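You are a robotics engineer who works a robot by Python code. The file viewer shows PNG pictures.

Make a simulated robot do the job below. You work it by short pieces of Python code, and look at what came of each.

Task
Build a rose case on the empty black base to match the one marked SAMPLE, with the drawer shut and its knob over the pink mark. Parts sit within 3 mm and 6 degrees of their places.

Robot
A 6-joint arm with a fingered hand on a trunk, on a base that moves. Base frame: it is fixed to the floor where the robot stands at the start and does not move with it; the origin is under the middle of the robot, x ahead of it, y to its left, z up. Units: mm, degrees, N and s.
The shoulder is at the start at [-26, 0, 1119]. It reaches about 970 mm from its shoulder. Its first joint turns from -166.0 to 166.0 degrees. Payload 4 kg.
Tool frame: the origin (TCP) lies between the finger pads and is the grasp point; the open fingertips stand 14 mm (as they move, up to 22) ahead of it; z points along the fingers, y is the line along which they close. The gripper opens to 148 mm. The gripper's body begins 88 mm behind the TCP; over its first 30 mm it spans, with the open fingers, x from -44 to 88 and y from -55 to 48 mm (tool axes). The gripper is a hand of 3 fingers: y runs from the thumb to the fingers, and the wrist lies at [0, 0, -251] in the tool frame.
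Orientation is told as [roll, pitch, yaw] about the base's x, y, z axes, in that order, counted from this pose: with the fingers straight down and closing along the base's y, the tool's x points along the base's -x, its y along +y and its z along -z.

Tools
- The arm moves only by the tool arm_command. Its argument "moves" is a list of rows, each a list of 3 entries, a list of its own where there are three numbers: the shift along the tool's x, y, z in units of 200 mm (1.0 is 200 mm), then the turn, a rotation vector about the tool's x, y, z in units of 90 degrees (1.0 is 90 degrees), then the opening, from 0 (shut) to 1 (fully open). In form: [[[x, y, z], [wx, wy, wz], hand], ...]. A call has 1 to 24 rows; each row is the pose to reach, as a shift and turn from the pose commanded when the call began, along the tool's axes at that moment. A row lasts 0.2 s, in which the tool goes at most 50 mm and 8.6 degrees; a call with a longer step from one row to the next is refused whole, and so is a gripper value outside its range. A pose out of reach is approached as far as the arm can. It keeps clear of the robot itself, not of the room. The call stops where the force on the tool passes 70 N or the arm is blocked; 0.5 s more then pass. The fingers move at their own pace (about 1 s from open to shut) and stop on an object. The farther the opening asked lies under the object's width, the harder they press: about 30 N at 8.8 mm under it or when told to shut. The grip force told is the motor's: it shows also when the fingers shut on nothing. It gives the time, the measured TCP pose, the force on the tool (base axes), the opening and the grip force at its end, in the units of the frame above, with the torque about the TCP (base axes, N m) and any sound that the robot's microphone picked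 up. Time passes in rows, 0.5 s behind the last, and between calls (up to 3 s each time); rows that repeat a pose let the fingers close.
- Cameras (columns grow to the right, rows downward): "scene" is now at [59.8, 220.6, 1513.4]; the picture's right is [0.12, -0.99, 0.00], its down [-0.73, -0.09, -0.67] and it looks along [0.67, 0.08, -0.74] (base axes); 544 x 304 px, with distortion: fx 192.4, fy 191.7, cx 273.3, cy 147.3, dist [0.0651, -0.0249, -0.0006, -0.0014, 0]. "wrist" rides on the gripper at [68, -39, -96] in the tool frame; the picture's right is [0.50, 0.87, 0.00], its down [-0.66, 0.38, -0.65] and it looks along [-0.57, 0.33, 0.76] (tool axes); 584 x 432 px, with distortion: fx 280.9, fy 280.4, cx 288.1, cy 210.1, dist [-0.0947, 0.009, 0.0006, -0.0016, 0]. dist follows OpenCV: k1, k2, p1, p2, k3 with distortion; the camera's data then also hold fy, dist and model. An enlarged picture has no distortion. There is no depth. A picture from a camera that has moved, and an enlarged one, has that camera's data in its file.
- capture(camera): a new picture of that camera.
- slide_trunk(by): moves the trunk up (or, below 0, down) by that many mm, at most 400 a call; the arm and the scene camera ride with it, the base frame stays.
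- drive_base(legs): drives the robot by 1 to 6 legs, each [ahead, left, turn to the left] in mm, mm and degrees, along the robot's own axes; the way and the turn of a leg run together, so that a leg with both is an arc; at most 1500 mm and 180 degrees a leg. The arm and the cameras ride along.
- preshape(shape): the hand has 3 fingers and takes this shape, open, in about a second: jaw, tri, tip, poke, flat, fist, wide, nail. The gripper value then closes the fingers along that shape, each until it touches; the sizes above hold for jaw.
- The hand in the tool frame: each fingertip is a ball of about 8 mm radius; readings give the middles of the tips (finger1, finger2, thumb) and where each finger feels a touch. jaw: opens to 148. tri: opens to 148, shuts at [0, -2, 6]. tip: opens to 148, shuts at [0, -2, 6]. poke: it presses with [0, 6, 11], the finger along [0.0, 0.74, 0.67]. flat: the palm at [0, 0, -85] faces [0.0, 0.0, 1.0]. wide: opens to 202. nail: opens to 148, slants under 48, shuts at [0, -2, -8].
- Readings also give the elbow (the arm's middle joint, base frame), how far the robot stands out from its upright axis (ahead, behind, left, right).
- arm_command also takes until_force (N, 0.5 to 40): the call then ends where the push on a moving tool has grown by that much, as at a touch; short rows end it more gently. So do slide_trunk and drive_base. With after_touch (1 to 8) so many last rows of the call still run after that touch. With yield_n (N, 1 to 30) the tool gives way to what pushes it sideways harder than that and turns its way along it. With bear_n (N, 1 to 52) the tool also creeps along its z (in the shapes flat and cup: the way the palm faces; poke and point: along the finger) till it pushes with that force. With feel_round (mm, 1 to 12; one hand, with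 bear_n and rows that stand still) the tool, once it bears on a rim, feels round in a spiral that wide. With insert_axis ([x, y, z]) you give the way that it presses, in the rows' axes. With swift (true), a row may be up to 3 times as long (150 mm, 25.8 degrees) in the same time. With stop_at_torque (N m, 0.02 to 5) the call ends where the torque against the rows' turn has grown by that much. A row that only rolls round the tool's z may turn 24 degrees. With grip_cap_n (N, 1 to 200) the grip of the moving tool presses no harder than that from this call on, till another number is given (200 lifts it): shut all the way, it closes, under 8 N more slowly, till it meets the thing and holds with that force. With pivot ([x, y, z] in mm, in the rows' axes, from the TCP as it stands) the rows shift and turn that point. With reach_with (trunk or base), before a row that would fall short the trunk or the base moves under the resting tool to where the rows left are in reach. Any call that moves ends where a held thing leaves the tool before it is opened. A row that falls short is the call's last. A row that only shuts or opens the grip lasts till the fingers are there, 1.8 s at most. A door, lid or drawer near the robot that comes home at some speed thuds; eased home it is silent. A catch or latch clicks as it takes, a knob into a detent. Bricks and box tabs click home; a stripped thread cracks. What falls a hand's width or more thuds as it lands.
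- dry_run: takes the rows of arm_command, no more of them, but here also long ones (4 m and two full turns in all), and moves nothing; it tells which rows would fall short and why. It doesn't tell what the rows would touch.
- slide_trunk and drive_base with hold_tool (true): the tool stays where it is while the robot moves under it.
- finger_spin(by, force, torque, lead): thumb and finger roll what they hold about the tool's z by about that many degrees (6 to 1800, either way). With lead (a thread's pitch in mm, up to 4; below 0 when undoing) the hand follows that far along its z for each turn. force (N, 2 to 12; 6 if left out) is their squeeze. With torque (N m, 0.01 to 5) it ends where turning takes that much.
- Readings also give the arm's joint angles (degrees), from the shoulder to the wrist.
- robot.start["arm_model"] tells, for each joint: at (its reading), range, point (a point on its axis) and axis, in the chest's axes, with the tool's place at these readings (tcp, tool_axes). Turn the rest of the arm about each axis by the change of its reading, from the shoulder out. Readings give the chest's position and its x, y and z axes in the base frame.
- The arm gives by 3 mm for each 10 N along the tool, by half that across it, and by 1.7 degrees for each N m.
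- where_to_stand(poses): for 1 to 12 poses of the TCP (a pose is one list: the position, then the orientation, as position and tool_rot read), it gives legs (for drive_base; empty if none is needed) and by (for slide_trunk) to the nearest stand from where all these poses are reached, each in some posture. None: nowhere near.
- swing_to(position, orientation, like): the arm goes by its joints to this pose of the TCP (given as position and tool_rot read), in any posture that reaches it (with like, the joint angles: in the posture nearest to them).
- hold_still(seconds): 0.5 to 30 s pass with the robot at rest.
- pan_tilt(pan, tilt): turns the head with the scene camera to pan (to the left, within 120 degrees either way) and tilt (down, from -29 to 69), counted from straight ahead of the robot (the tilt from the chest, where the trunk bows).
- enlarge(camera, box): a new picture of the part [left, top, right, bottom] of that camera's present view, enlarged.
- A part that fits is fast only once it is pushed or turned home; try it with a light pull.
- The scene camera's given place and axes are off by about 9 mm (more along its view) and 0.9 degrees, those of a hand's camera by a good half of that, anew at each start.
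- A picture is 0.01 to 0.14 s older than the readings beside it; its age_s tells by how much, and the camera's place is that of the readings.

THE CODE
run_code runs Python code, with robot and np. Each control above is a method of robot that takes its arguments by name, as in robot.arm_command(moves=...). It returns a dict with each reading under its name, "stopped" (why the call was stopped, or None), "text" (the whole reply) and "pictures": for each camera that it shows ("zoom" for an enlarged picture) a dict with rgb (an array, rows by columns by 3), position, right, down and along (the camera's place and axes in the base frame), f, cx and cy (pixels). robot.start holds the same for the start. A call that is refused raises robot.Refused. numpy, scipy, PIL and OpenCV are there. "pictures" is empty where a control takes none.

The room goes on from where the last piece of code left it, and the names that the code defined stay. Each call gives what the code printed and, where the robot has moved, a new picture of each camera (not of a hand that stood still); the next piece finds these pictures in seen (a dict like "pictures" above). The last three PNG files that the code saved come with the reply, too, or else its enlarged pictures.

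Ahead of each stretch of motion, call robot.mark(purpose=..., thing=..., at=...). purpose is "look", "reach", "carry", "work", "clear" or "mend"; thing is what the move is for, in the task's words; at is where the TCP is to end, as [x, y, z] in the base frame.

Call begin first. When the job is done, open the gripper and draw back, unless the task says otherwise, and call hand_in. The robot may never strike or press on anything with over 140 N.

Request:
begin()

```text
The code runs in /workdir/runs/start0.
t: 0.0
position: [329.3, -248.2, 1068.1]
tool_rot: [0.1, 0.0, 0.0]
wrist_force: [-0.5, -0.1, -0.3]
torque: [0.01, -0.02, -0.01]
grip_width: 147.8
finger_force: 0.0
shape: jaw
fingertips: [[71.5, 41.0, 6.9], [-71.1, 40.4, 6.2], [0.4, -81.6, 6.3]]
joint angles: [37.4, 6.8, 0.0, 109.7, 5.7, 57.3, -130.2]
elbow: [90.2, -49.1, 1473.4]
trunk travel left (down, up): [-269.0, 48.0]
robot x, y, heading: [0.2, -1.4, 0.1]
stands out: [412.0, 282.0, 333.0, 339.0]
chest position: [-56.9, -1.1, 1123.6]
chest axes: [[0.9904, 0.0, -0.1382], [0.0, 1.0, 0.0], [0.1382, 0.0, 0.9904]]
head pan, tilt: [6.9, 47.6]
at 0 s; pictures: scene, wrist
```

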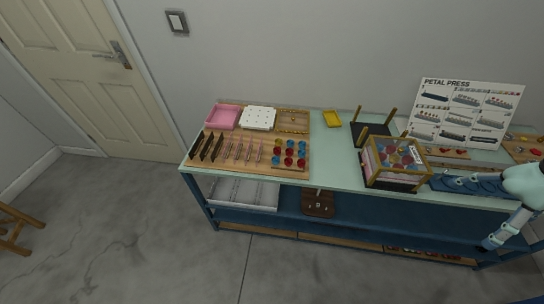

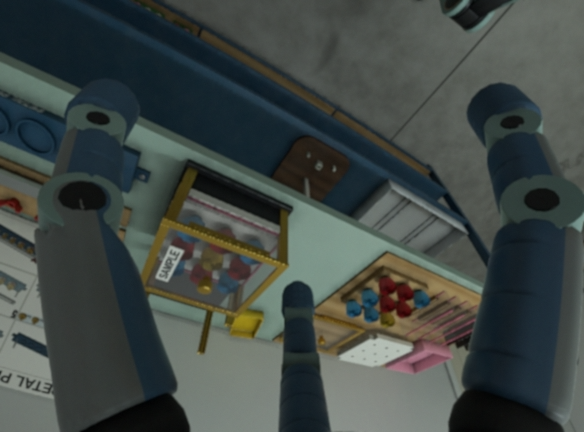

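```python
from PIL import Image
import cv2, json
print(robot.start.keys())
print(robot.start['arm_model'])
def save(p,name,scale=1):
    im=Image.fromarray(np.asarray(p['rgb']).astype(np.uint8))
    if scale!=1: im=im.resize((int(im.width*scale),int(im.height*scale)),Image.LANCZOS)
    im.save(name)
Z={}
for n,b in dict(a=[180,95,320,185],b=[335,95,445,200],c=[400,70,544,170]).items():
    r=robot.enlarge(camera='scene',box=b)
    Z[n]=r['pictures']['zoom']
    print({k:v for k,v in Z[n].items() if k!='rgb'}, Z[n]['rgb'].shape)
    save(Z[n],n+'.png')
```

```text
dict_keys(['stopped', 'text', 't', 'position', 'tool_rot', 'wrist_force', 'torque', 'grip_width', 'finger_force', 'shape', 'fingertips', 'joint angles', 'elbow', 'trunk travel left (down, up)', 'robot x, y, heading', 'stands out', 'chest position', 'chest axes', 'head pan, tilt', 'pictures', 'arm_model'])
{'at': [37.36, 6.78, 0.0, 109.72, 5.73, 57.3, -130.2], 'range': [[-164.0, 164.0], [-84.0, 118.0], [0.0, 0.0], [2.0, 147.0], [-164.0, 164.0], [-115.0, 115.0], [-172.0, 172.0]], 'point': [[30.0, 0.0, -167.5], [30.0, 0.0, 0.0], [40.5, -8.0, 111.5], [95.1, -49.7, 367.3], [187.3, -120.1, 352.0], [354.5, -247.7, 247.2], [364.2, -247.7, 177.8]], 'axis': [[0.0, 0.0, -1.0], [0.6068, 0.7949, 0.0], [0.0, 0.0, 0.0], [0.6068, 0.7949, 0.0], [0.7114, -0.5431, -0.4461], [0.6391, 0.7639, 0.0893], [0.1384, 0.0, -0.9904]], 'slides': [False, False, False, False, False, False, False], 'tcp': [389.2, -247.7, -1.1], 'tool_axes': [[-0.9904, -0.0002, -0.1384], [-0.0002, 1.0, -0.0001], [0.1384, 0.0, -0.9904]]}
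{'position': array([  59.8,  220.6, 1513.4]), 'right': array([ 0.12  , -0.9928,  0.    ]), 'down': array([-0.7334, -0.0886, -0.674 ]), 'along': array([ 0.6691,  0.0809, -0.7388]), 'f': 657.9, 'cx': 349.3, 'cy': 178.1, 'age_s': 0.025} (307, 544, 3)
{'position': array([  59.8,  220.6, 1513.4]), 'right': array([ 0.12  , -0.9928,  0.    ]), 'down': array([-0.7334, -0.0886, -0.674 ]), 'along': array([ 0.6691,  0.0809, -0.7388]), 'f': 566.2, 'cx': -63.1, 'cy': 152.8, 'age_s': 0.025} (307, 544, 3)
{'position': array([  59.8,  220.6, 1513.4]), 'right': array([ 0.12  , -0.9928,  0.    ]), 'down': array([-0.7334, -0.0886, -0.674 ]), 'along': array([ 0.6691,  0.0809, -0.7388]), 'f': 604.6, 'cx': -337.6, 'cy': 237.0, 'age_s': 0.025} (307, 544, 3)
at 0 s; pictures: a.png, b.png, c.png
```

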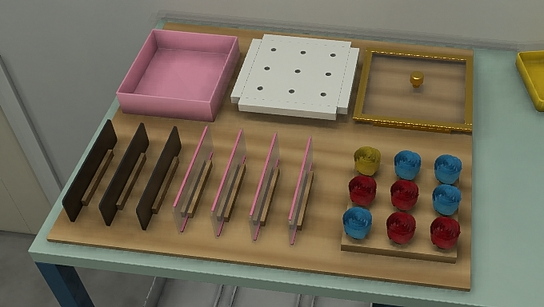

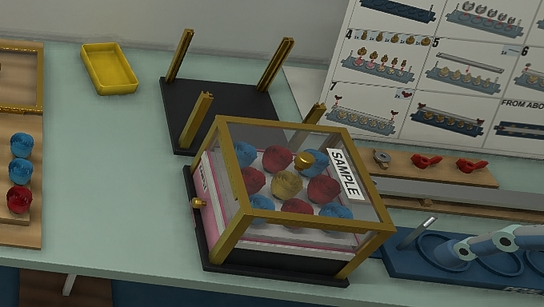

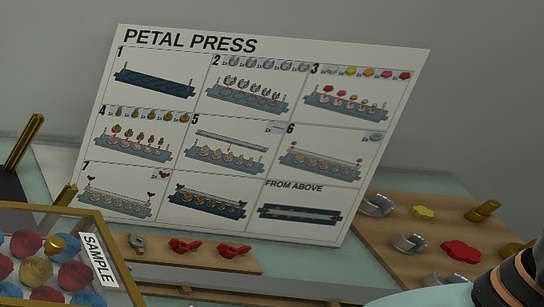

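```python
def zoom(cam,b,name,scale=2):
    r=robot.enlarge(camera=cam,box=b)
    p=r['pictures']['zoom']; save(p,name,scale); return p
Z['s1']=zoom('scene',[352,128,442,198],'a.png')
Z['s2']=zoom('scene',[340,98,410,155],'b.png')
Z['s3']=zoom('wrist',[130,150,310,330],'c.png')
```

```text
at 0 s; pictures: a.png, b.png, c.png
```

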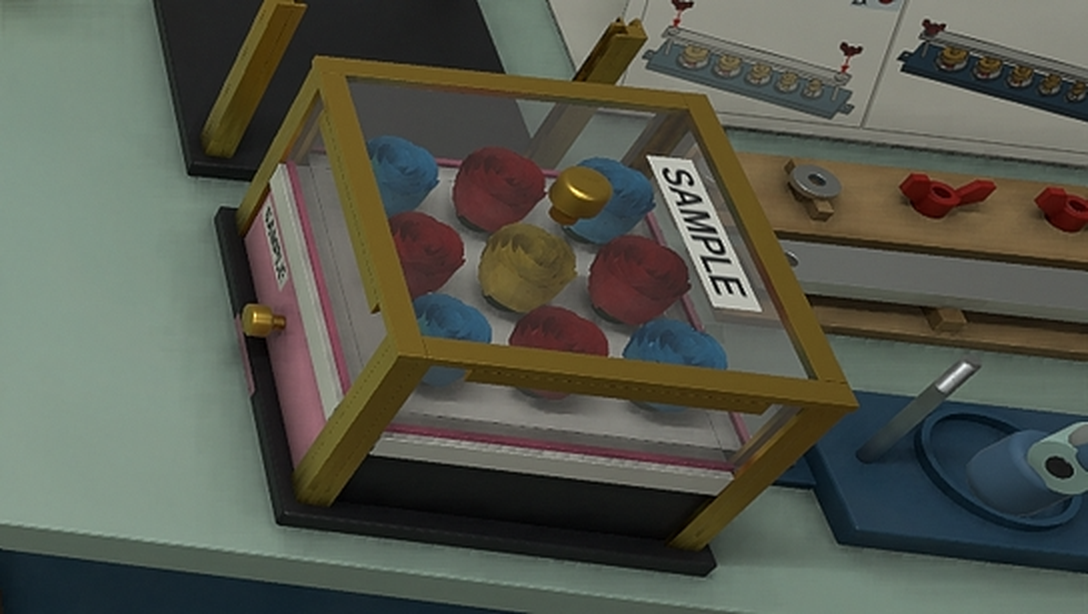

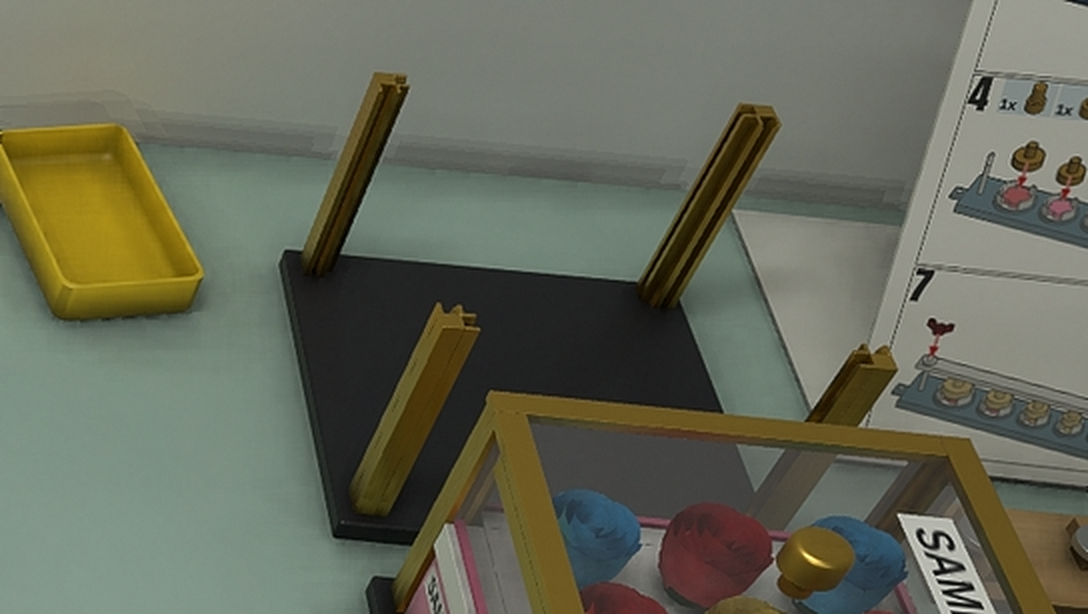

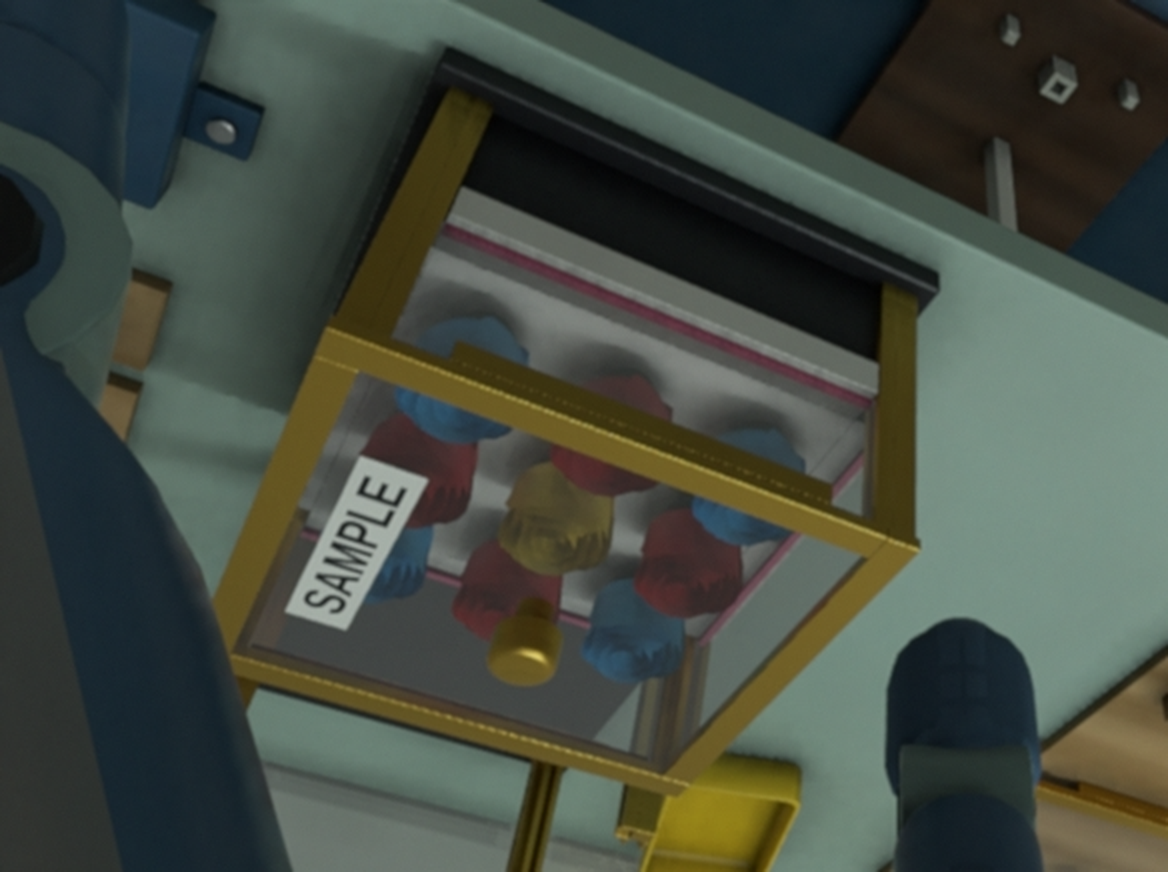

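```python
Z['k1']=zoom('scene',[185,122,275,178],'a.png')
Z['k2']=zoom('scene',[200,98,290,138],'b.png')
Z['k3']=zoom('scene',[255,104,325,180],'c.png')
```

```text
at 0 s; pictures: a.png, b.png, c.png
```

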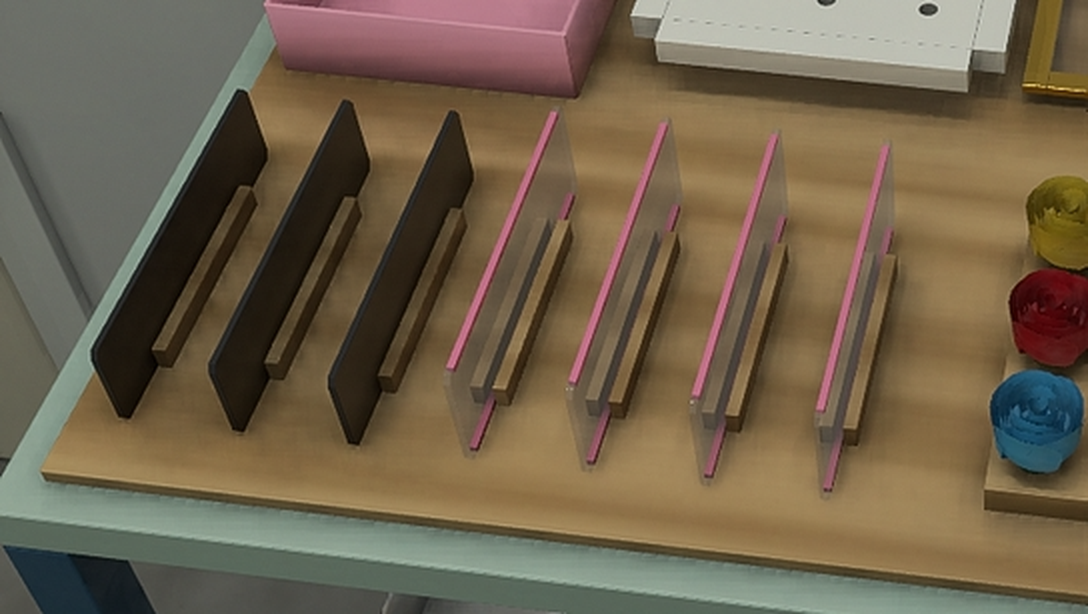

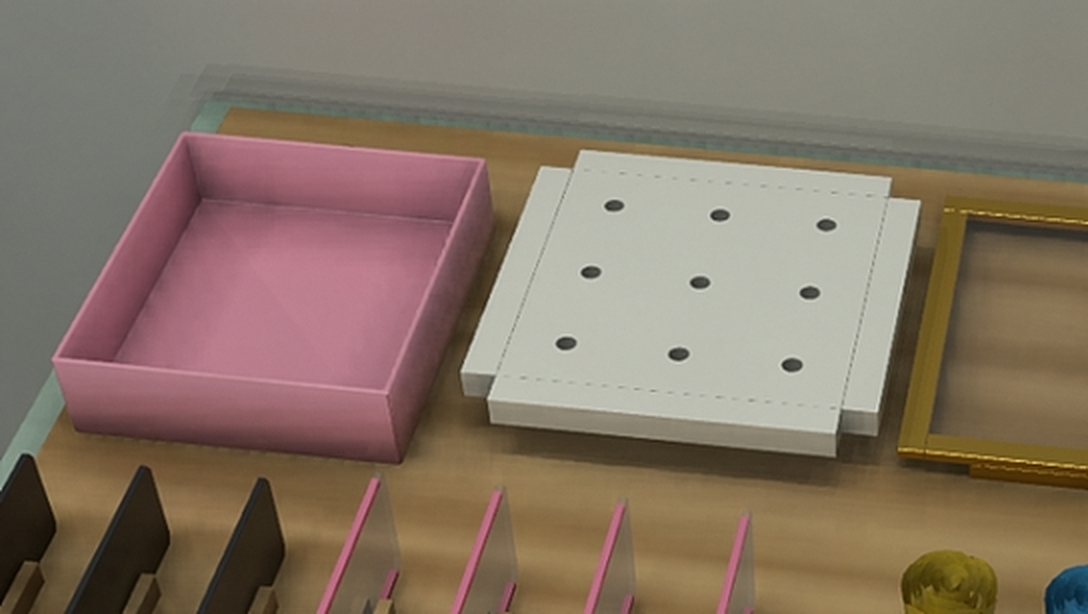

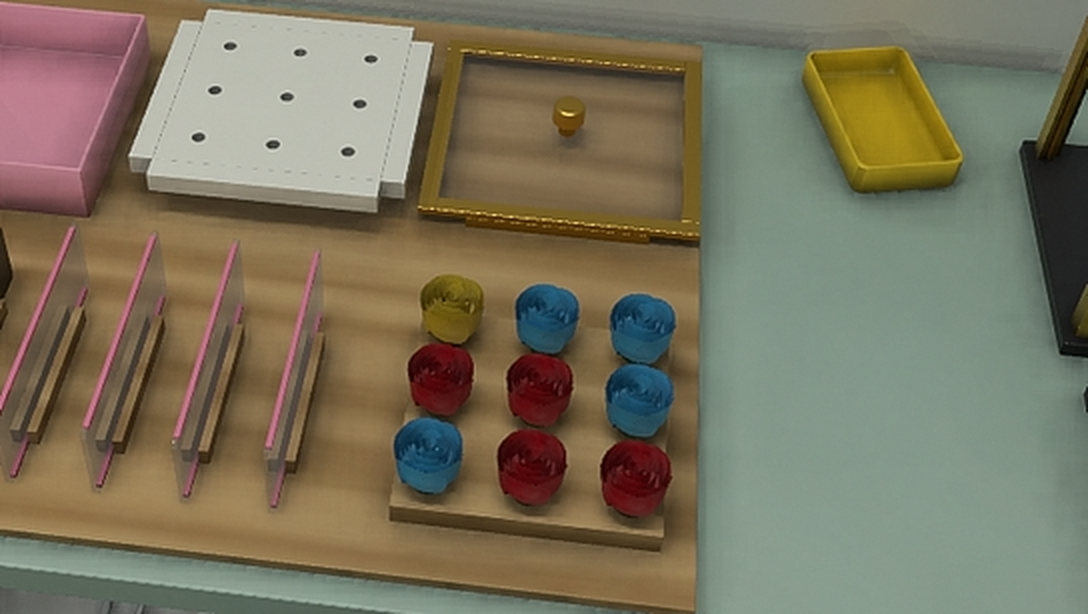

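```python
from scipy.spatial.transform import Rotation as Rot
from scipy.optimize import least_squares
np.set_printoptions(precision=1,suppress=True,linewidth=160)
print({k:v for k,v in robot.start['pictures']['wrist'].items() if k!='rgb'})
print({k:v for k,v in Z['s3'].items() if k!='rgb'})
def ray(p,u,v,s=1):
    u=(u+0.5)/s-0.5; v=(v+0.5)/s-0.5
    if 'dist' in p and p['dist'] is not None:
        K=np.array([[p['f'],0,p['cx']],[0,p.get('fy',p['f']),p['cy']],[0,0,1.]])
        x,y=cv2.undistortPointsIter(np.array([[[u,v]]],float),K,np.array(p['dist'],float),None,None,(3,100,1e-9))[0,0]
    else:
        x=(u-p['cx'])/p['f']; y=(v-p['cy'])/p['f']
    d=np.array(p['along'])+x*np.array(p['right'])+y*np.array(p['down'])
    return np.array(p['position'],float),d/np.linalg.norm(d)
def hit(p,u,v,z,s=1):
    o,d=ray(p,u,v,s); return o+d*(z-o[2])/d[2]
def tri(rs):
    A=np.zeros((3,3));b=np.zeros(3)
    for o,d in rs:
        M=np.eye(3)-np.outer(d,d);A+=M;b+=M@o
    X=np.linalg.solve(A,b)
    return X,[round(float(np.linalg.norm(np.cross(X-o,d))),1) for o,d in rs]
for n,a,b in [('base top near-left',(277,510),(939,272)),('base top near-right',(715,562),(447,50)),('lid nl',(402,352),(918,546)),('lid nr',(858,405),(328,328)),('lid fl',(315,58),(682,793)),('knob',(583,183),(524,660))]:
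    print(n,tri([ray(Z['s1'],*a,2),ray(Z['s3'],*b,2)]))
```

```text
{'position': array([ 261.6, -287.1, 1164.5]), 'right': array([-0.5,  0.9,  0. ]), 'down': array([0.7, 0.4, 0.7]), 'along': array([ 0.6,  0.3, -0.8]), 'f': 280.9, 'cx': 288.1, 'cy': 210.1, 'fy': 280.4, 'dist': array([-0.1,  0. ,  0. , -0. ,  0. ]), 'model': 'radial', 'age_s': 0.036}
{'position': array([ 261.6, -287.1, 1164.5]), 'right': array([-0.5,  0.9,  0. ]), 'down': array([0.7, 0.4, 0.7]), 'along': array([ 0.6,  0.3, -0.8]), 'f': 650.7, 'cx': 457.8, 'cy': 144.5, 'age_s': 0.036}
base top near-left (array([ 541.4, -117.4,  779.8]), [4.0, 4.0])
base top near-right (array([ 529.2, -310.8,  793.7]), [3.0, 3.0])
lid nl (array([ 543. , -125.3,  912.5]), [2.4, 2.4])
lid nr (array([ 533.8, -305.4,  918.5]), [1.5, 1.5])
lid fl (array([ 729. , -126.1,  909.5]), [4.4, 4.4])
knob (array([ 633.5, -217.2,  933. ]), [3.7, 3.7])
at 0 s; pictures: none, as the robot has not moved
```

```python
def H(n,pts,z):
    for k,(u,v) in pts.items(): print(n,k,hit(Z[n],u,v,z,2))
H('s1',dict(nl=(277,510),nr=(715,562),fl=(217,208)),785)
H('s1',dict(lidnl=(402,352),lidnr=(858,405),lidfl=(315,58),lidfr=(706,94)),912)
H('s2',dict(fl=(283,251),nl=(333,523),postfl=(317,272),postfr=(660,303),postnl=(372,510)),785)
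H('s2',dict(postfl=(391,78),postfr=(758,112),postnl=(456,317),postnr=(872,357)),905)
H('k1',dict(boardnl=(42,472),d1=(125,416),d2=(238,430),d3=(353,443),p1=(473,456),p2=(590,469),p3=(707,483),p4=(827,497),d1f=(266,160),d3f=(472,178)),781)
H('k2',dict(boardfl=(230,108),drnl=(77,430),drnr=(401,462)),781)
H('k2',dict(drnl=(53,358),drnr=(388,391),drfl=(184,132),drfr=(486,159)),821)
H('k2',dict(a=(489,398),b=(837,432),c=(580,150),d=(891,178),e=(461,373),f=(878,411),g=(541,167),h=(920,200),h1=(614,205),h5=(700,282),h9=(792,365)),811)
H('k3',dict(boardnr=(697,608),boardfr=(702,45),lidnl=(419,210),lidnr=(699,232),lidfl=(449,42),lidfr=(702,62)),785)
H('k3',dict(r1=(452,300),r2=(547,310),r3=(642,318),r7=(428,445),r9=(635,470)),830)
print(robot.start['text'])
```

```text
s1 nl [ 542.7 -116.2  785. ]
s1 nr [ 538.5 -318.8  785. ]
s1 fl [ 741.  -120.6  785. ]
s1 lidnl [ 546.3 -126.9  912. ]
s1 lidnr [ 540.8 -312.5  912. ]
s1 lidfl [ 732.3 -128.   912. ]
s1 lidfr [ 729.  -316.1  912. ]
s2 fl [ 975.3 -114.6  785. ]
s2 nl [ 774.5 -109.5  785. ]
s2 postfl [ 959.8 -130.   785. ]
s2 postfr [ 955.9 -304.7  785. ]
s2 postnl [ 785.4 -129.3  785. ]
s2 postfl [ 965.2 -130.9  905. ]
s2 postfr [ 958.  -301.7  905. ]
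s2 postnl [ 788.1 -127.7  905. ]
s2 postnr [ 783.1 -298.8  905. ]
k1 boardnl [559.5 704.8 781. ]
k1 d1 [593.5 681.5 781. ]
k1 d2 [592.  628.9 781. ]
k1 d3 [591.  576.1 781. ]
k1 p1 [590.4 521.8 781. ]
k1 p2 [589.6 469.2 781. ]
k1 p3 [588.3 417.2 781. ]
k1 p4 [587.1 364.4 781. ]
k1 d1f [757.3 677.2 781. ]
k1 d3f [757.2 572.2 781. ]
k2 boardfl [1083.7  699.8  781. ]
k2 drnl [824.5 691.1 781. ]
k2 drnr [821.2 536.  781. ]
k2 drnl [828.3 693.2 821. ]
k2 drnr [824.4 536.6 821. ]
k2 drfl [1004.7  690.2  821. ]
k2 drfr [1000.5  533.9  821. ]
k2 a [836.2 494.6 811. ]
k2 b [832.5 335.5 811. ]
k2 c [1027.4  493.   811. ]
k2 d [1022.8  333.9  811. ]
k2 e [851.6 511.3 811. ]
k2 f [848.6 319.1 811. ]
k2 g [1010.8  509.5  811. ]
k2 h [1006.5  317.6  811. ]
k2 h1 [984.3 466.9 811. ]
k2 h5 [929.9 414.4 811. ]
k2 h9 [875.3 362.1 811. ]
k3 boardnr [547.6 120.3 785. ]
k3 boardfr [1063.2  114.6  785. ]
k3 lidnl [850.3 309.8 785. ]
k3 lidnr [851.2 117.9 785. ]
k3 lidfl [1043.6  309.   785. ]
k3 lidfr [1041.7  114.8  785. ]
k3 r1 [723.1 274.8 830. ]
k3 r2 [721.6 216.5 830. ]
k3 r3 [721.8 158.9 830. ]
k3 r7 [608.1 276.6 830. ]
k3 r9 [604.2 160.4 830. ]
t: 0.0
position: [329.3, -248.2, 1068.1]
tool_rot: [0.1, 0.0, 0.0]
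wrist_force: [-0.5, -0.1, -0.3]
torque: [0.01, -0.02, -0.01]
grip_width: 147.8
finger_force: 0.0
shape: jaw
fingertips: [[71.5, 41.0, 6.9], [-71.1, 40.4, 6.2], [0.4, -81.6, 6.3]]
joint angles: [37.4, 6.8, 0.0, 109.7, 5.7, 57.3, -130.2]
elbow: [90.2, -49.1, 1473.4]
trunk travel left (down, up): [-269.0, 48.0]
robot x, y, heading: [0.2, -1.4, 0.1]
stands out: [412.0, 282.0, 333.0, 339.0]
chest position: [-56.9, -1.1, 1123.6]
chest axes: [[0.9904, 0.0, -0.1382], [0.0, 1.0, 0.0], [0.1382, 0.0, 0.9904]]
head pan, tilt: [6.9, 47.6]
at 0 s; pictures: none, as the robot has not moved
```

```python
def wts(ps):
    try:
        r=robot.where_to_stand(poses=ps); print(r['text'])
    except Exception as e: print('ERR',e)
wts([[[960,-215,830],[0,0,90]]])
wts([[[960,-215,830],[0,0,90]],[[960,-215,990],[0,0,90]],[[873,-300,830],[0,0,0]],[[873,-300,990],[0,0,0]]])
wts([[[675,680,810],[0,0,0]]])
wts([[[675,680,810],[0,0,0]],[[960,-215,830],[0,0,90]]])
wts([[[675,364,830],[0,0,0]],[[960,-215,830],[0,0,90]]])
wts([[[660,216,830],[0,0,0]],[[925,-267,860],[0,0,0]]])
wts([[[930,414,810],[0,0,0]]])
wts([[[930,613,810],[0,0,0]]])
```

```text
ERR a pose must be a list of 6 entries
ERR a pose must be a list of 6 entries
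ERR a pose must be a list of 6 entries
ERR a pose must be a list of 6 entries
ERR a pose must be a list of 6 entries
ERR a pose must be a list of 6 entries
ERR a pose must be a list of 6 entries
ERR a pose must be a list of 6 entries
at 0 s; pictures: none, as the robot has not moved
```

```python
def wts(ps):
    try:
        r=robot.where_to_stand(poses=[list(p[0])+list(p[1]) for p in ps]); print(ps,'\n  ->',r['text'])
    except Exception as e: print('ERR',e)
wts([[[960,-215,830],[0,0,90]]])
wts([[[960,-215,830],[0,0,90]],[[960,-215,990],[0,0,90]],[[873,-300,830],[0,0,0]],[[873,-300,990],[0,0,0]]])
wts([[[675,680,810],[0,0,0]]])
wts([[[675,680,810],[0,0,0]],[[960,-215,830],[0,0,90]]])
wts([[[675,364,830],[0,0,0]],[[960,-215,830],[0,0,90]]])
wts([[[660,216,830],[0,0,0]],[[925,-267,860],[0,0,0]]])
wts([[[930,414,810],[0,0,0]]])
wts([[[930,613,810],[0,0,0]]])
```

```text
[[[960, -215, 830], [0, 0, 90]]] 
  -> legs: None
by: None
[[[960, -215, 830], [0, 0, 90]], [[960, -215, 990], [0, 0, 90]], [[873, -300, 830], [0, 0, 0]], [[873, -300, 990], [0, 0, 0]]] 
  -> legs: None
by: None
[[[675, 680, 810], [0, 0, 0]]] 
  -> legs: [[225.0, 375.0, 0.0]]
by: 0.0
[[[675, 680, 810], [0, 0, 0]], [[960, -215, 830], [0, 0, 90]]] 
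  -> legs: None
by: None
[[[675, 364, 830], [0, 0, 0]], [[960, -215, 830], [0, 0, 90]]] 
  -> legs: None
by: None
[[[660, 216, 830], [0, 0, 0]], [[925, -267, 860], [0, 0, 0]]] 
  -> legs: None
by: None
[[[930, 414, 810], [0, 0, 0]]] 
  -> legs: [[750.0, 975.0, 0.0]]
by: 0.0
[[[930, 613, 810], [0, 0, 0]]] 
  -> legs: [[525.0, 975.0, 0.0]]
by: 0.0
at 0 s; pictures: scene, wrist
```

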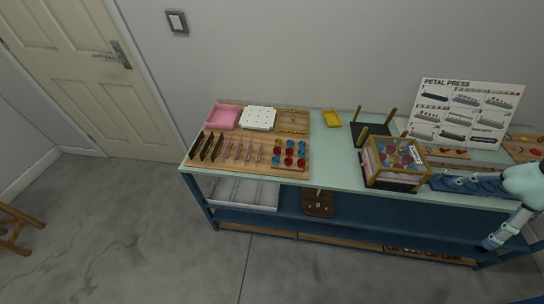

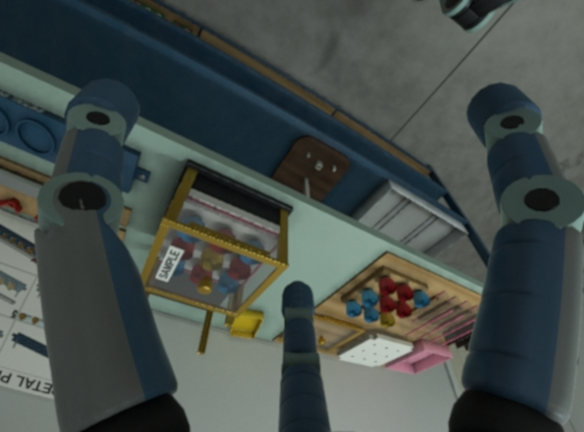

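```python
import time
for x in (800,850,875,900,925,950):
  for z in (830,):
    t=time.time()
    r=robot.where_to_stand(poses=[[x,-215,z,0,0,90]]); print(x,z,r['legs'],r['by'],round(time.time()-t,1))
for pitch in (-10,-20,-30):
    r=robot.where_to_stand(poses=[[960,-215,830,0,pitch,0]]); print(pitch,r['legs'],r['by'])
```

```text
800 830 [[225.0, -150.0, 0.0]] 0.0 0.5
850 830 [[225.0, -75.0, 0.0]] 0.0 0.5
875 830 [[225.0, -300.0, 0.0]] 0.0 0.5
900 830 [[225.0, -150.0, 0.0], [0.0, 0.0, 90.0]] 0.0 0.4
925 830 None None 0.4
950 830 None None 0.4
-10 None None
-20 [[225.0, -150.0, 0.0]] 0.0
-30 [[225.0, -150.0, 0.0]] 0.0
at 0 s; pictures: scene, wrist
```

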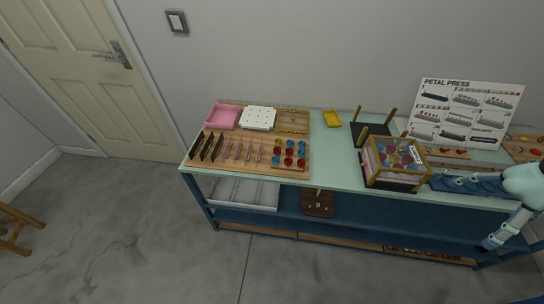

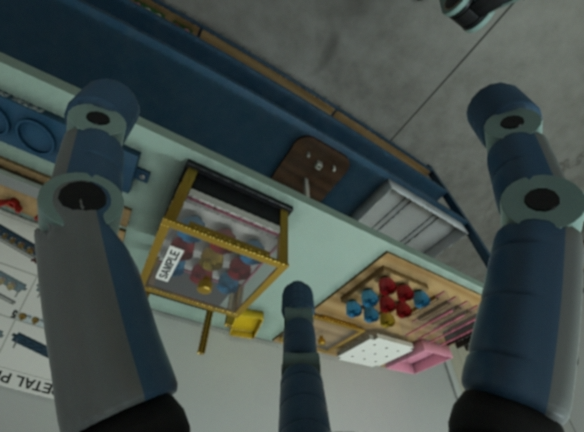

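```python
R0=np.array([[-1,0,0],[0,1,0],[0,0,-1.]])  # columns: tool axes at rot 0
def Rof(rpy): return Rot.from_euler('xyz',rpy,degrees=True).as_matrix()@R0
def rpy_of(R): return Rot.from_matrix(R@R0.T).as_euler('xyz',degrees=True)
st=robot.start
def row(p0,Ra,p,Rb,g):
    d=Ra.T@(np.array(p,float)-p0)/200; w=Rot.from_matrix(Ra.T@Rb).as_rotvec()*2/np.pi
    return [d.tolist(),w.tolist(),float(g)]
p0=np.array(st['position']);Ra=Rof(st['tool_rot'])
for x in (660,690,700,720,750,800,850):
  for z in (830,960):
    r=robot.dry_run(moves=[row(p0,Ra,[x,0,z],Rof([0,0,0]),1)])
    print(x,z,r['text'].replace('\n',' | '))
```

```text
660 830 every row is in reach | fingertips at the last pose, as now bent (base frame): [[589.0, 41.0, 824.0], [731.0, 41.0, 824.0], [660.0, -82.0, 824.0]]
660 960 every row is in reach | fingertips at the last pose, as now bent (base frame): [[589.0, 41.0, 954.0], [731.0, 41.0, 954.0], [660.0, -82.0, 954.0]]
690 830 every row is in reach | fingertips at the last pose, as now bent (base frame): [[619.0, 41.0, 824.0], [761.0, 41.0, 824.0], [690.0, -82.0, 824.0]]
690 960 every row is in reach | fingertips at the last pose, as now bent (base frame): [[619.0, 41.0, 954.0], [761.0, 41.0, 954.0], [690.0, -82.0, 954.0]]
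700 830 would fall short: row 1 (row 1: the arm is stretched; short by 5.0 mm and 0.0 degrees; no clear posture reaches the last pose from here; it does with the base 100.0 mm ahead and 0.0 to the left; it does with the tool turned by [0.0, -15.0, 0.0] degrees about the base axes; with reach_with the robot looks for a place from which the rows are in reach) | fingertips at the last pose, as now bent (base frame): [[629.0, 41.0, 824.0], [771.0, 41.0, 824.0], [700.0, -82.0, 824.0]]
700 960 would fall short: row 1 (row 1: the arm is stretched; short by 10.0 mm and 0.0 degrees; no clear posture reaches the last pose from here; it does with the base 100.0 mm ahead and 0.0 to the left; it does with the tool turned by [0.0, -15.0, 0.0] degrees about the base axes; with reach_with the robot looks for a place from which the rows are in reach) | fingertips at the last pose, as now bent (base frame): [[629.0, 41.0, 954.0], [771.0, 41.0, 954.0], [700.0, -82.0, 954.0]]
720 830 would fall short: row 1 (row 1: the arm is stretched; short by 31.0 mm and 0.0 degrees; no clear posture reaches the last pose from here; it does with the base 100.0 mm ahead and 0.0 to the left; it does with the tool turned by [21.0, -21.0, 0.0] degrees about the base axes; with reach_with the robot looks for a place from which the rows are in reach) | fingertips at the last pose, as now bent (base frame): [[649.0, 41.0, 824.0], [791.0, 41.0, 824.0], [720.0, -82.0, 824.0]]
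720 960 would fall short: row 1 (row 1: the arm is stretched; short by 35.0 mm and 0.0 degrees; no clear posture reaches the last pose from here; it does with the base 100.0 mm ahead and 0.0 to the left; it does with the tool turned by [21.0, -21.0, 0.0] degrees about the base axes; with reach_with the robot looks for a place from which the rows are in reach) | fingertips at the last pose, as now bent (base frame): [[649.0, 41.0, 954.0], [791.0, 41.0, 954.0], [720.0, -82.0, 954.0]]
750 830 would fall short: row 1 (row 1: the arm is stretched; short by 68.0 mm and 0.0 degrees; no clear posture reaches the last pose from here; it does with the base 200.0 mm ahead and 0.0 to the left; it does with the tool turned by [0.0, -30.0, 0.0] degrees about the base axes; with reach_with the robot looks for a place from which the rows are in reach) | fingertips at the last pose, as now bent (base frame): [[679.0, 41.0, 824.0], [821.0, 41.0, 824.0], [750.0, -82.0, 824.0]]
750 960 would fall short: row 1 (row 1: the arm is stretched; short by 72.0 mm and 0.0 degrees; no clear posture reaches the last pose from here; it does with the base 200.0 mm ahead and 0.0 to the left; it does with the tool turned by [0.0, -30.0, 0.0] degrees about the base axes; with reach_with the robot looks for a place from which the rows are in reach) | fingertips at the last pose, as now bent (base frame): [[679.0, 41.0, 954.0], [821.0, 41.0, 954.0], [750.0, -82.0, 954.0]]
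800 830 would fall short: row 1 (row 1: the arm is stretched; short by 129.0 mm and 0.0 degrees; no clear posture reaches the last pose from here; it does with the base 200.0 mm ahead and 0.0 to the left; with reach_with the robot looks for a place from which the rows are in reach) | fingertips at the last pose, as now bent (base frame): [[729.0, 41.0, 824.0], [871.0, 41.0, 824.0], [800.0, -82.0, 824.0]]
800 960 would fall short: row 1 (row 1: the arm is stretched; short by 132.0 mm and 0.0 degrees; no clear posture reaches the last pose from here; it does with the base 200.0 mm ahead and 0.0 to the left; with reach_with the robot looks for a place from which the rows are in reach) | fingertips at the last pose, as now bent (base frame): [[729.0, 41.0, 954.0], [871.0, 41.0, 954.0], [800.0, -82.0, 954.0]]
850 830 would fall short: row 1 (row 1: the arm is stretched; short by 187.0 mm and 0.0 degrees; no clear posture reaches the last pose from here; it does with the base 300.0 mm ahead and 0.0 to the left; with reach_with the robot looks for a place from which the rows are in reach) | fingertips at the last pose, as now bent (base frame): [[779.0, 41.0, 824.0], [921.0, 41.0, 824.0], [850.0, -82.0, 824.0]]
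850 960 would fall short: row 1 (row 1: the arm is stretched; short by 190.0 mm and 0.0 degrees; no clear posture reaches the last pose from here; it does with the base 300.0 mm ahead and 0.0 to the left; with reach_with the robot looks for a place from which the rows are in reach) | fingertips at the last pose, as now bent (base frame): [[779.0, 41.0, 954.0], [921.0, 41.0, 954.0], [850.0, -82.0, 954.0]]
at 0 s; pictures: scene, wrist
```

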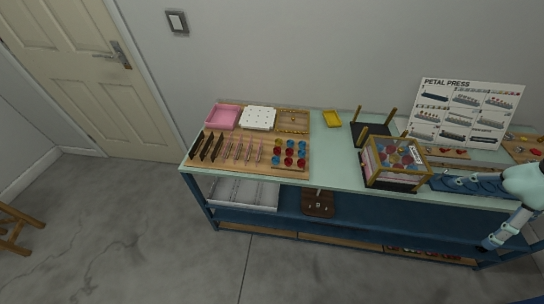

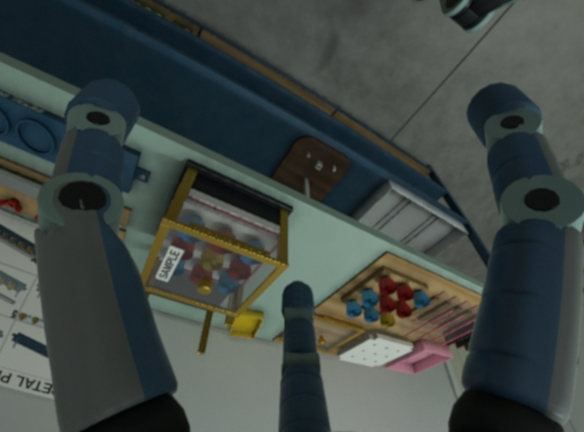

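```python
S0=robot.start['pictures']['scene'];W0=robot.start['pictures']['wrist']
print('wheel',[hit(W0,470,25,z) for z in (0,100,200,400)])
print('scene bottom',[hit(S0,u,303,0) for u in (100,273,400,500)])
Z['w1']=zoom('wrist',[400,0,584,120],'a.png')
Z['f1']=zoom('scene',[160,150,400,304],'b.png')
Z['f2']=zoom('scene',[330,150,544,304],'c.png')
```

```text
wheel [array([  6.7, 345.7,   0. ]), array([ 28.6, 291.4, 100. ]), array([ 50.5, 237. , 200. ]), array([ 94.3, 128.4, 400. ])]
scene bottom [array([  53.4, 1258.5,   -0. ]), array([167.5, 234.5,   0. ]), array([ 264.1, -520. ,    0. ]), array([  329.6, -1123.3,     0. ])]
at 0 s; pictures: a.png, b.png, c.png
```

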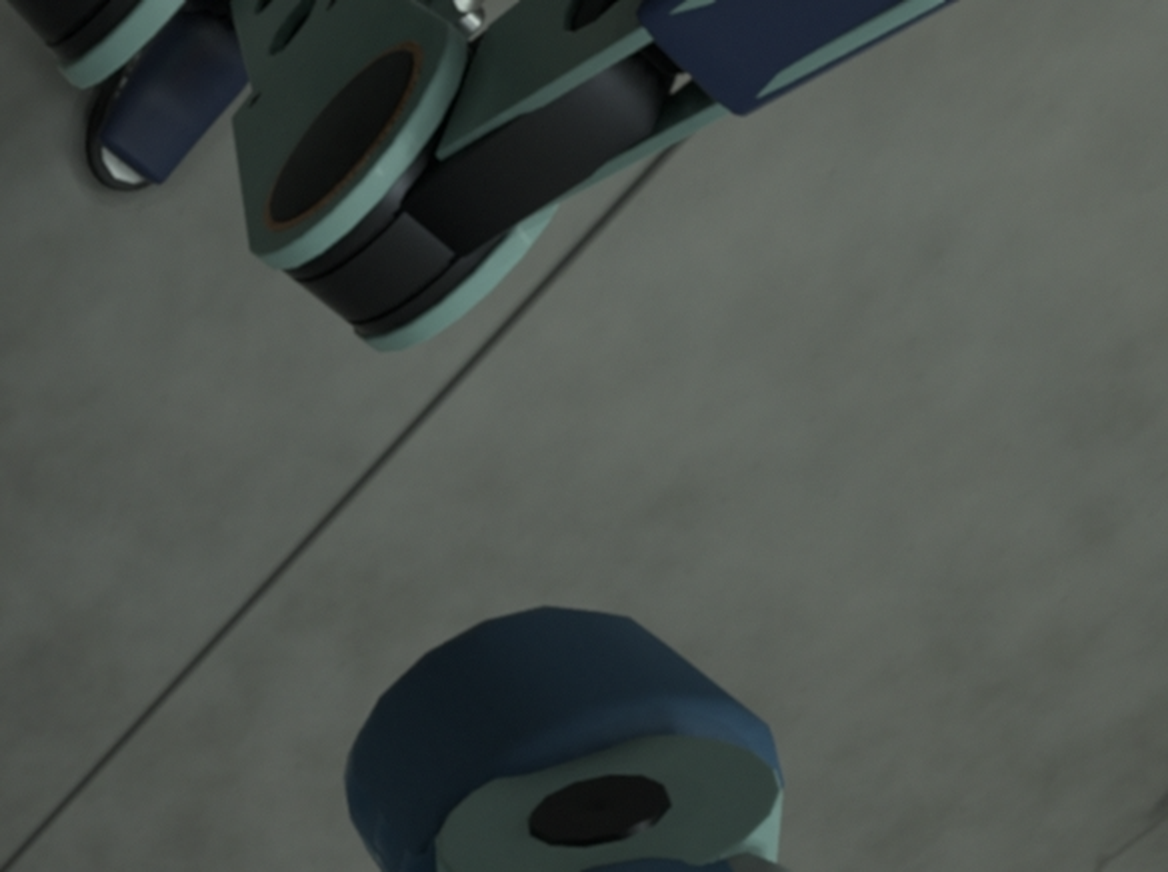

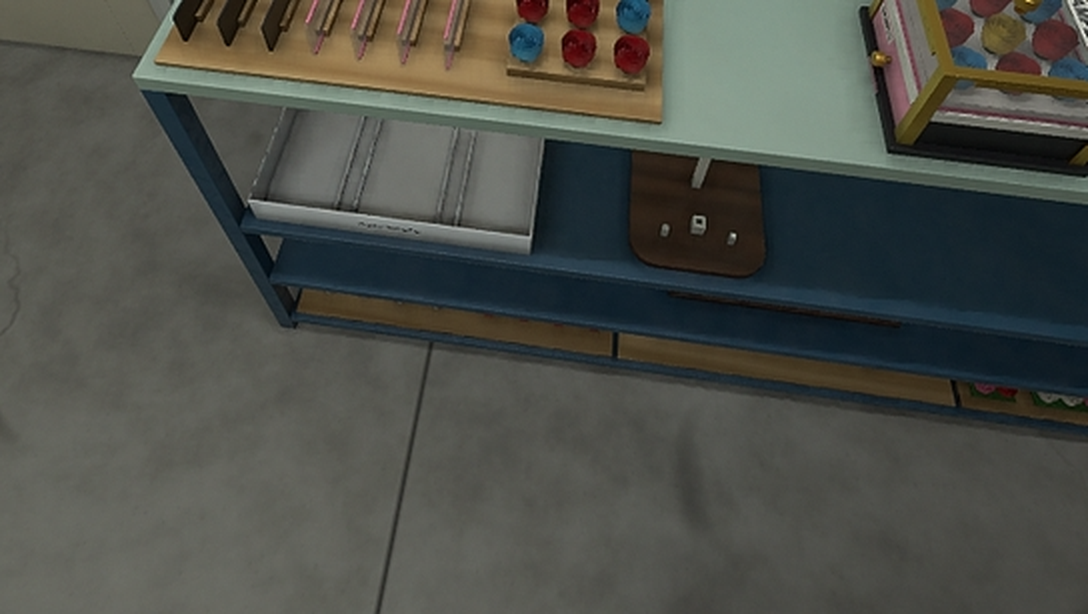

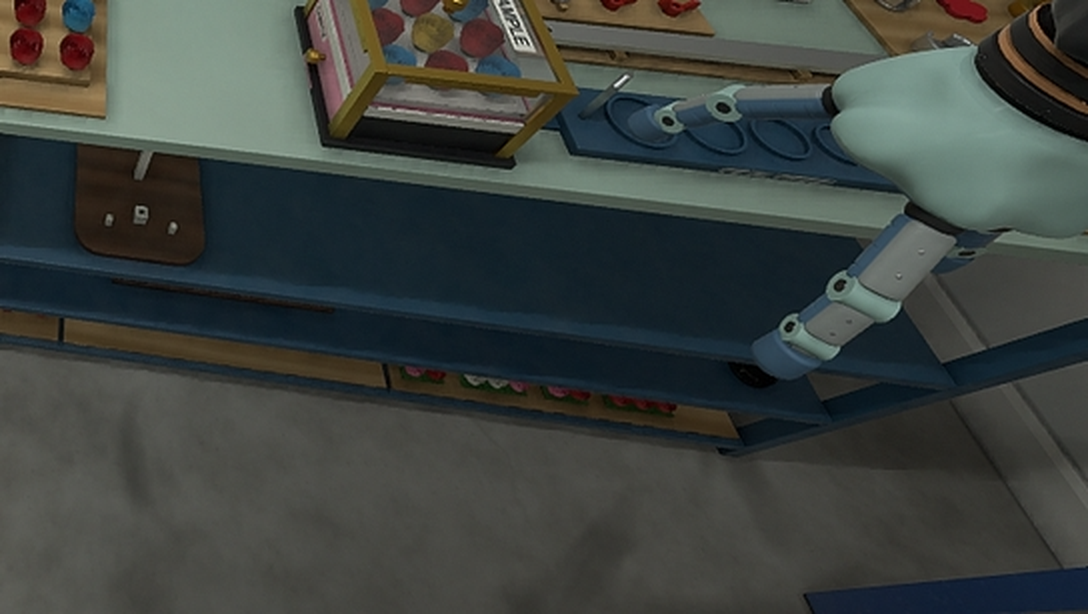

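```python
H('f1',dict(tl=(134,75),e2=(600,131),e3=(1087,188)),775)
H('f1',dict(leg=(281,325),),0)
H('f2',dict(leg=(722,455),e=(1000,240)),0)
H('f2',dict(e=(800,208)),775)
robot.mark(purpose='look',thing='room between the robot and the bench',at=[329,-248,1068])
r=robot.pan_tilt(pan=-50,tilt=69)
print(r['text'])
Z['body']=r['pictures'].get('scene')
save(Z['body'],'a.png',2)
```

```text
f1 tl [542.5 724.6 775. ]
f1 e2 [531.8 186.9 775. ]
f1 e3 [ 523.7 -315.2  775. ]
f1 leg [532.7 723.5   0. ]
f2 leg [  500.3 -1047.7     0. ]
f2 e [  987.  -1837.4     0. ]
f2 e [ 525.5 -602.9  775. ]
t: 1.7
position: [329.3, -248.2, 1068.1]
tool_rot: [0.1, 0.0, 0.0]
wrist_force: [-0.2, 0.1, 0.4]
torque: [-0.03, 0.0, 0.0]
grip_width: 147.8
finger_force: 0.0
shape: jaw
fingertips: [[71.5, 41.0, 6.9], [-71.1, 40.4, 6.2], [0.4, -81.6, 6.3]]
joint angles: [37.4, 6.8, 0.0, 109.7, 5.7, 57.3, -130.2]
elbow: [90.2, -49.1, 1473.4]
trunk travel left (down, up): [-269.0, 48.0]
robot x, y, heading: [0.2, -1.4, 0.1]
stands out: [412.0, 282.0, 332.0, 339.0]
chest position: [-56.9, -1.1, 1123.6]
chest axes: [[0.9904, 0.0, -0.1382], [0.0, 1.0, 0.0], [0.1382, 0.0, 0.9904]]
head pan, tilt: [-50.0, 68.8]
Traceback (most recent call last):
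  File "code11", line 10, in <module>
    save(Z['body'],'a.png',2)
    ~~~~^^^^^^^^^^^^^^^^^^^^^
  File "code1", line 7, in save
    im=Image.fromarray(np.asarray(p['rgb']).astype(np.uint8))
                                  ~^^^^^^^
TypeError: 'NoneType' object is not subscriptable
at 2 s; pictures: scene, wrist
```

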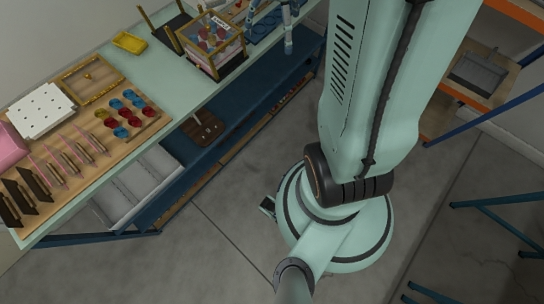

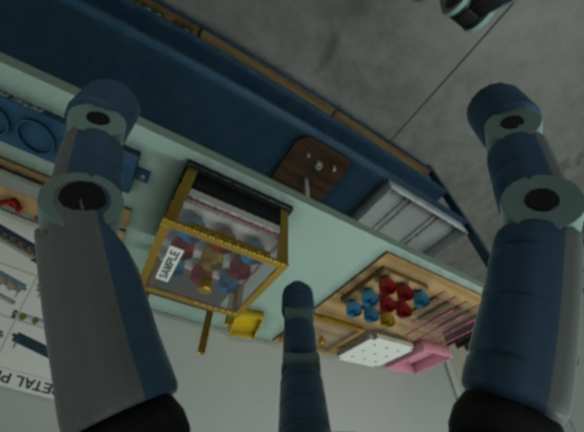

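```python
S1=seen['scene']
print({k:v for k,v in S1.items() if k!='rgb'})
Z['b1']=zoom('scene',[200,110,460,304],'a.png')
Z['b2']=zoom('scene',[120,0,260,90],'b.png')
Z['b3']=zoom('scene',[0,60,180,240],'c.png')
```

```text
{'position': array([  11.5,  163.7, 1485.7]), 'right': array([-0.8, -0.6,  0. ]), 'down': array([-0.6,  0.7, -0.4]), 'along': array([ 0.2, -0.3, -0.9]), 'f': 192.4, 'cx': 273.3, 'cy': 147.3, 'fy': 191.7, 'dist': array([ 0.1, -0. , -0. , -0. ,  0. ]), 'model': 'radial', 'age_s': 0.021}
at 2 s; pictures: a.png, b.png, c.png
```

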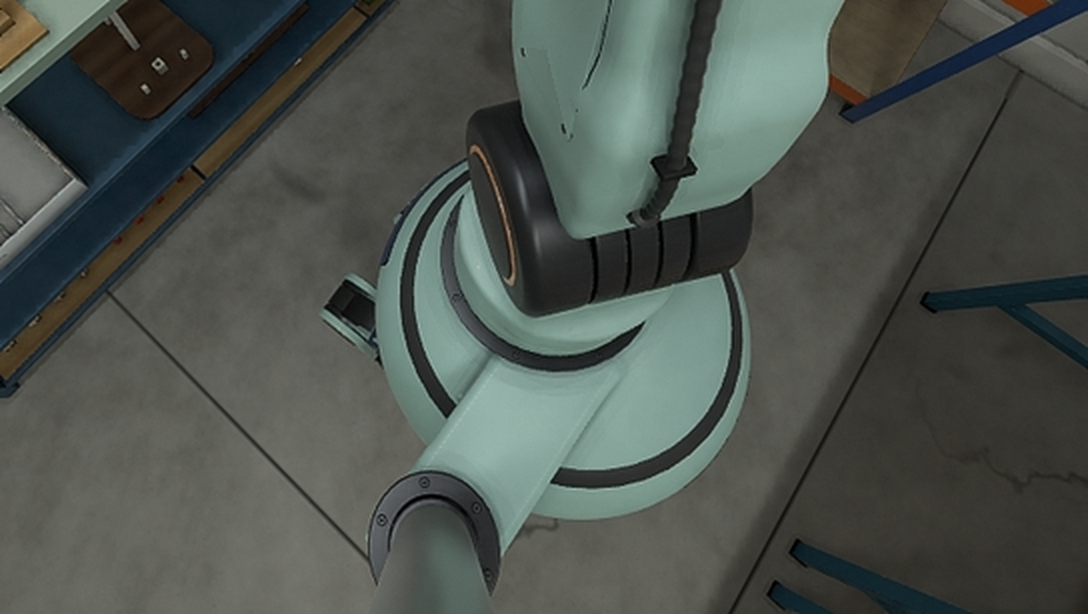

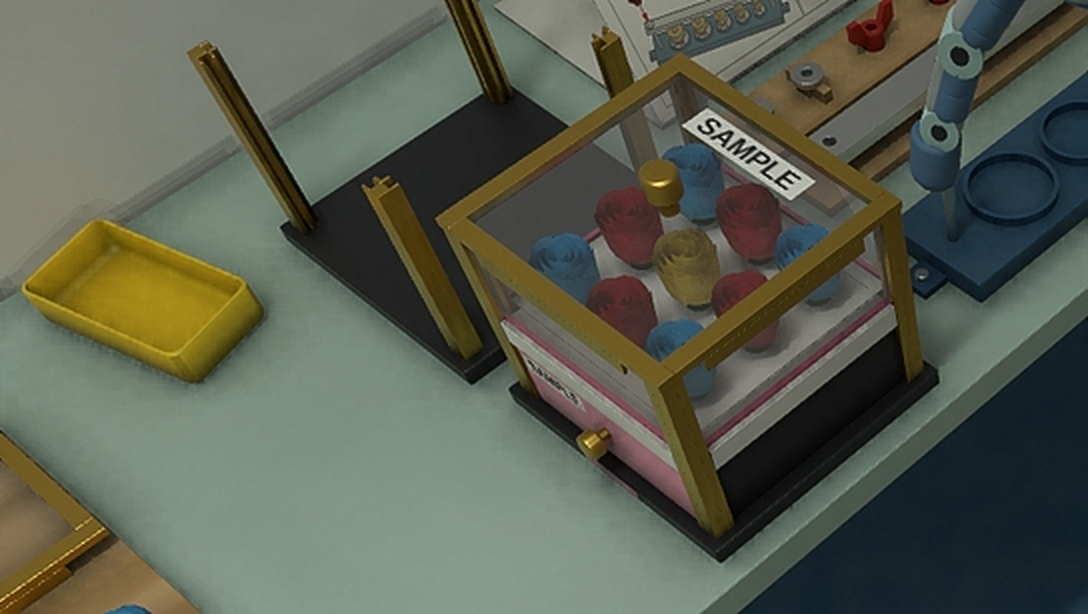

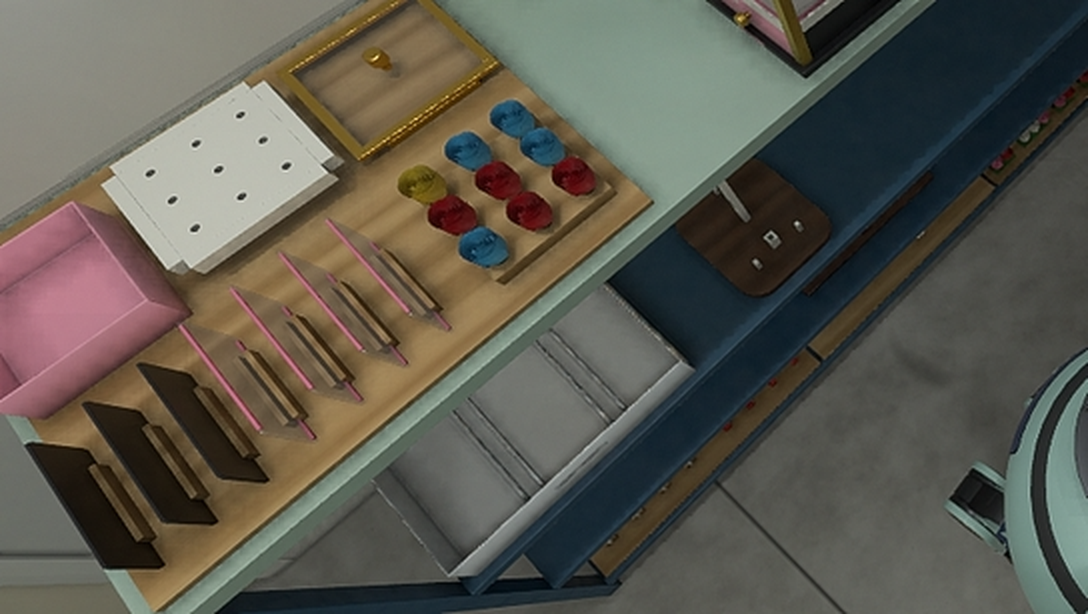

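```python
for a in [(385,350),(275,265),(370,330),(440,290)]:
  for b in [(320,315),(350,275),(335,295)]:
    print(a,b,tri([ray(Z['w1'],*a,2),ray(Z['b1'],*b,2)]))
print('chest rim',[hit(Z['b1'],u,v,z,2) for (u,v) in [(378,300),(420,200),(580,519),(750,360)] for z in (880,)])
H('b3',dict(e1=(190,605),e2=(600,265),e3=(905,0)),775)
H('b3',dict(leg=(615,597)),0)
H('b2',dict(e1=(702,613),e2=(1087,290)),775)
for hd in (0,):
  for x in (880,890,900,910,915,920):
    r=robot.where_to_stand(poses=[[x,-215,850,0,0,90]]); print(x,r['legs'],r['by'])
```

```text
(385, 350) (320, 315) (array([114.4, 154.5, 380.6]), [11.2, 11.2])
(385, 350) (350, 275) (array([121.7,  87.2, 487. ]), [4.9, 4.9])
(385, 350) (335, 295) (array([118.2, 119.7, 435.3]), [2.8, 2.8])
(275, 265) (320, 315) (array([111.3, 143.6, 263.7]), [29.4, 29.4])
(275, 265) (350, 275) (array([119.5,  73.1, 390.4]), [9.1, 9.1])
(275, 265) (335, 295) (array([115.5, 107.1, 328.6]), [18.8, 18.8])
(370, 330) (320, 315) (array([112.7, 152.4, 363.4]), [15.1, 15.1])
(370, 330) (350, 275) (array([120.3,  84.7, 472.5]), [1.7, 1.7])
(370, 330) (335, 295) (array([116.7, 117.4, 419.4]), [6.4, 6.4])
(440, 290) (320, 315) (array([101.8, 148.1, 407.5]), [23.0, 23.0])
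(440, 290) (350, 275) (array([110.4,  83.9, 504.6]), [5.6, 5.6])
(440, 290) (335, 295) (array([106.2, 115. , 457. ]), [14.0, 14.0])
chest rim [array([ 40.6, 116.6, 880. ]), array([ 69.8,  16.1, 880. ]), array([-201.3,  144. ,  880. ]), array([-251.5,  -59.7,  880. ])]
b3 e1 [582.2 696.9 775. ]
b3 e2 [568.5 217.  775. ]
b3 e3 [ 568.6 -302.4  775. ]
b3 leg [559.2 718.   -0. ]
b2 e1 [557.8 -86.6 775. ]
b2 e2 [ 549.4 -457.5  775. ]
880 [[225.0, -300.0, 0.0]] 0.0
890 [[225.0, -150.0, 0.0], [0.0, 0.0, 60.0]] 0.0
900 [[225.0, -150.0, 0.0], [0.0, 0.0, 90.0]] 0.0
910 [[225.0, -150.0, 0.0], [0.0, 0.0, 90.0]] 0.0
915 None None
920 None None
at 2 s; pictures: scene, wrist
```

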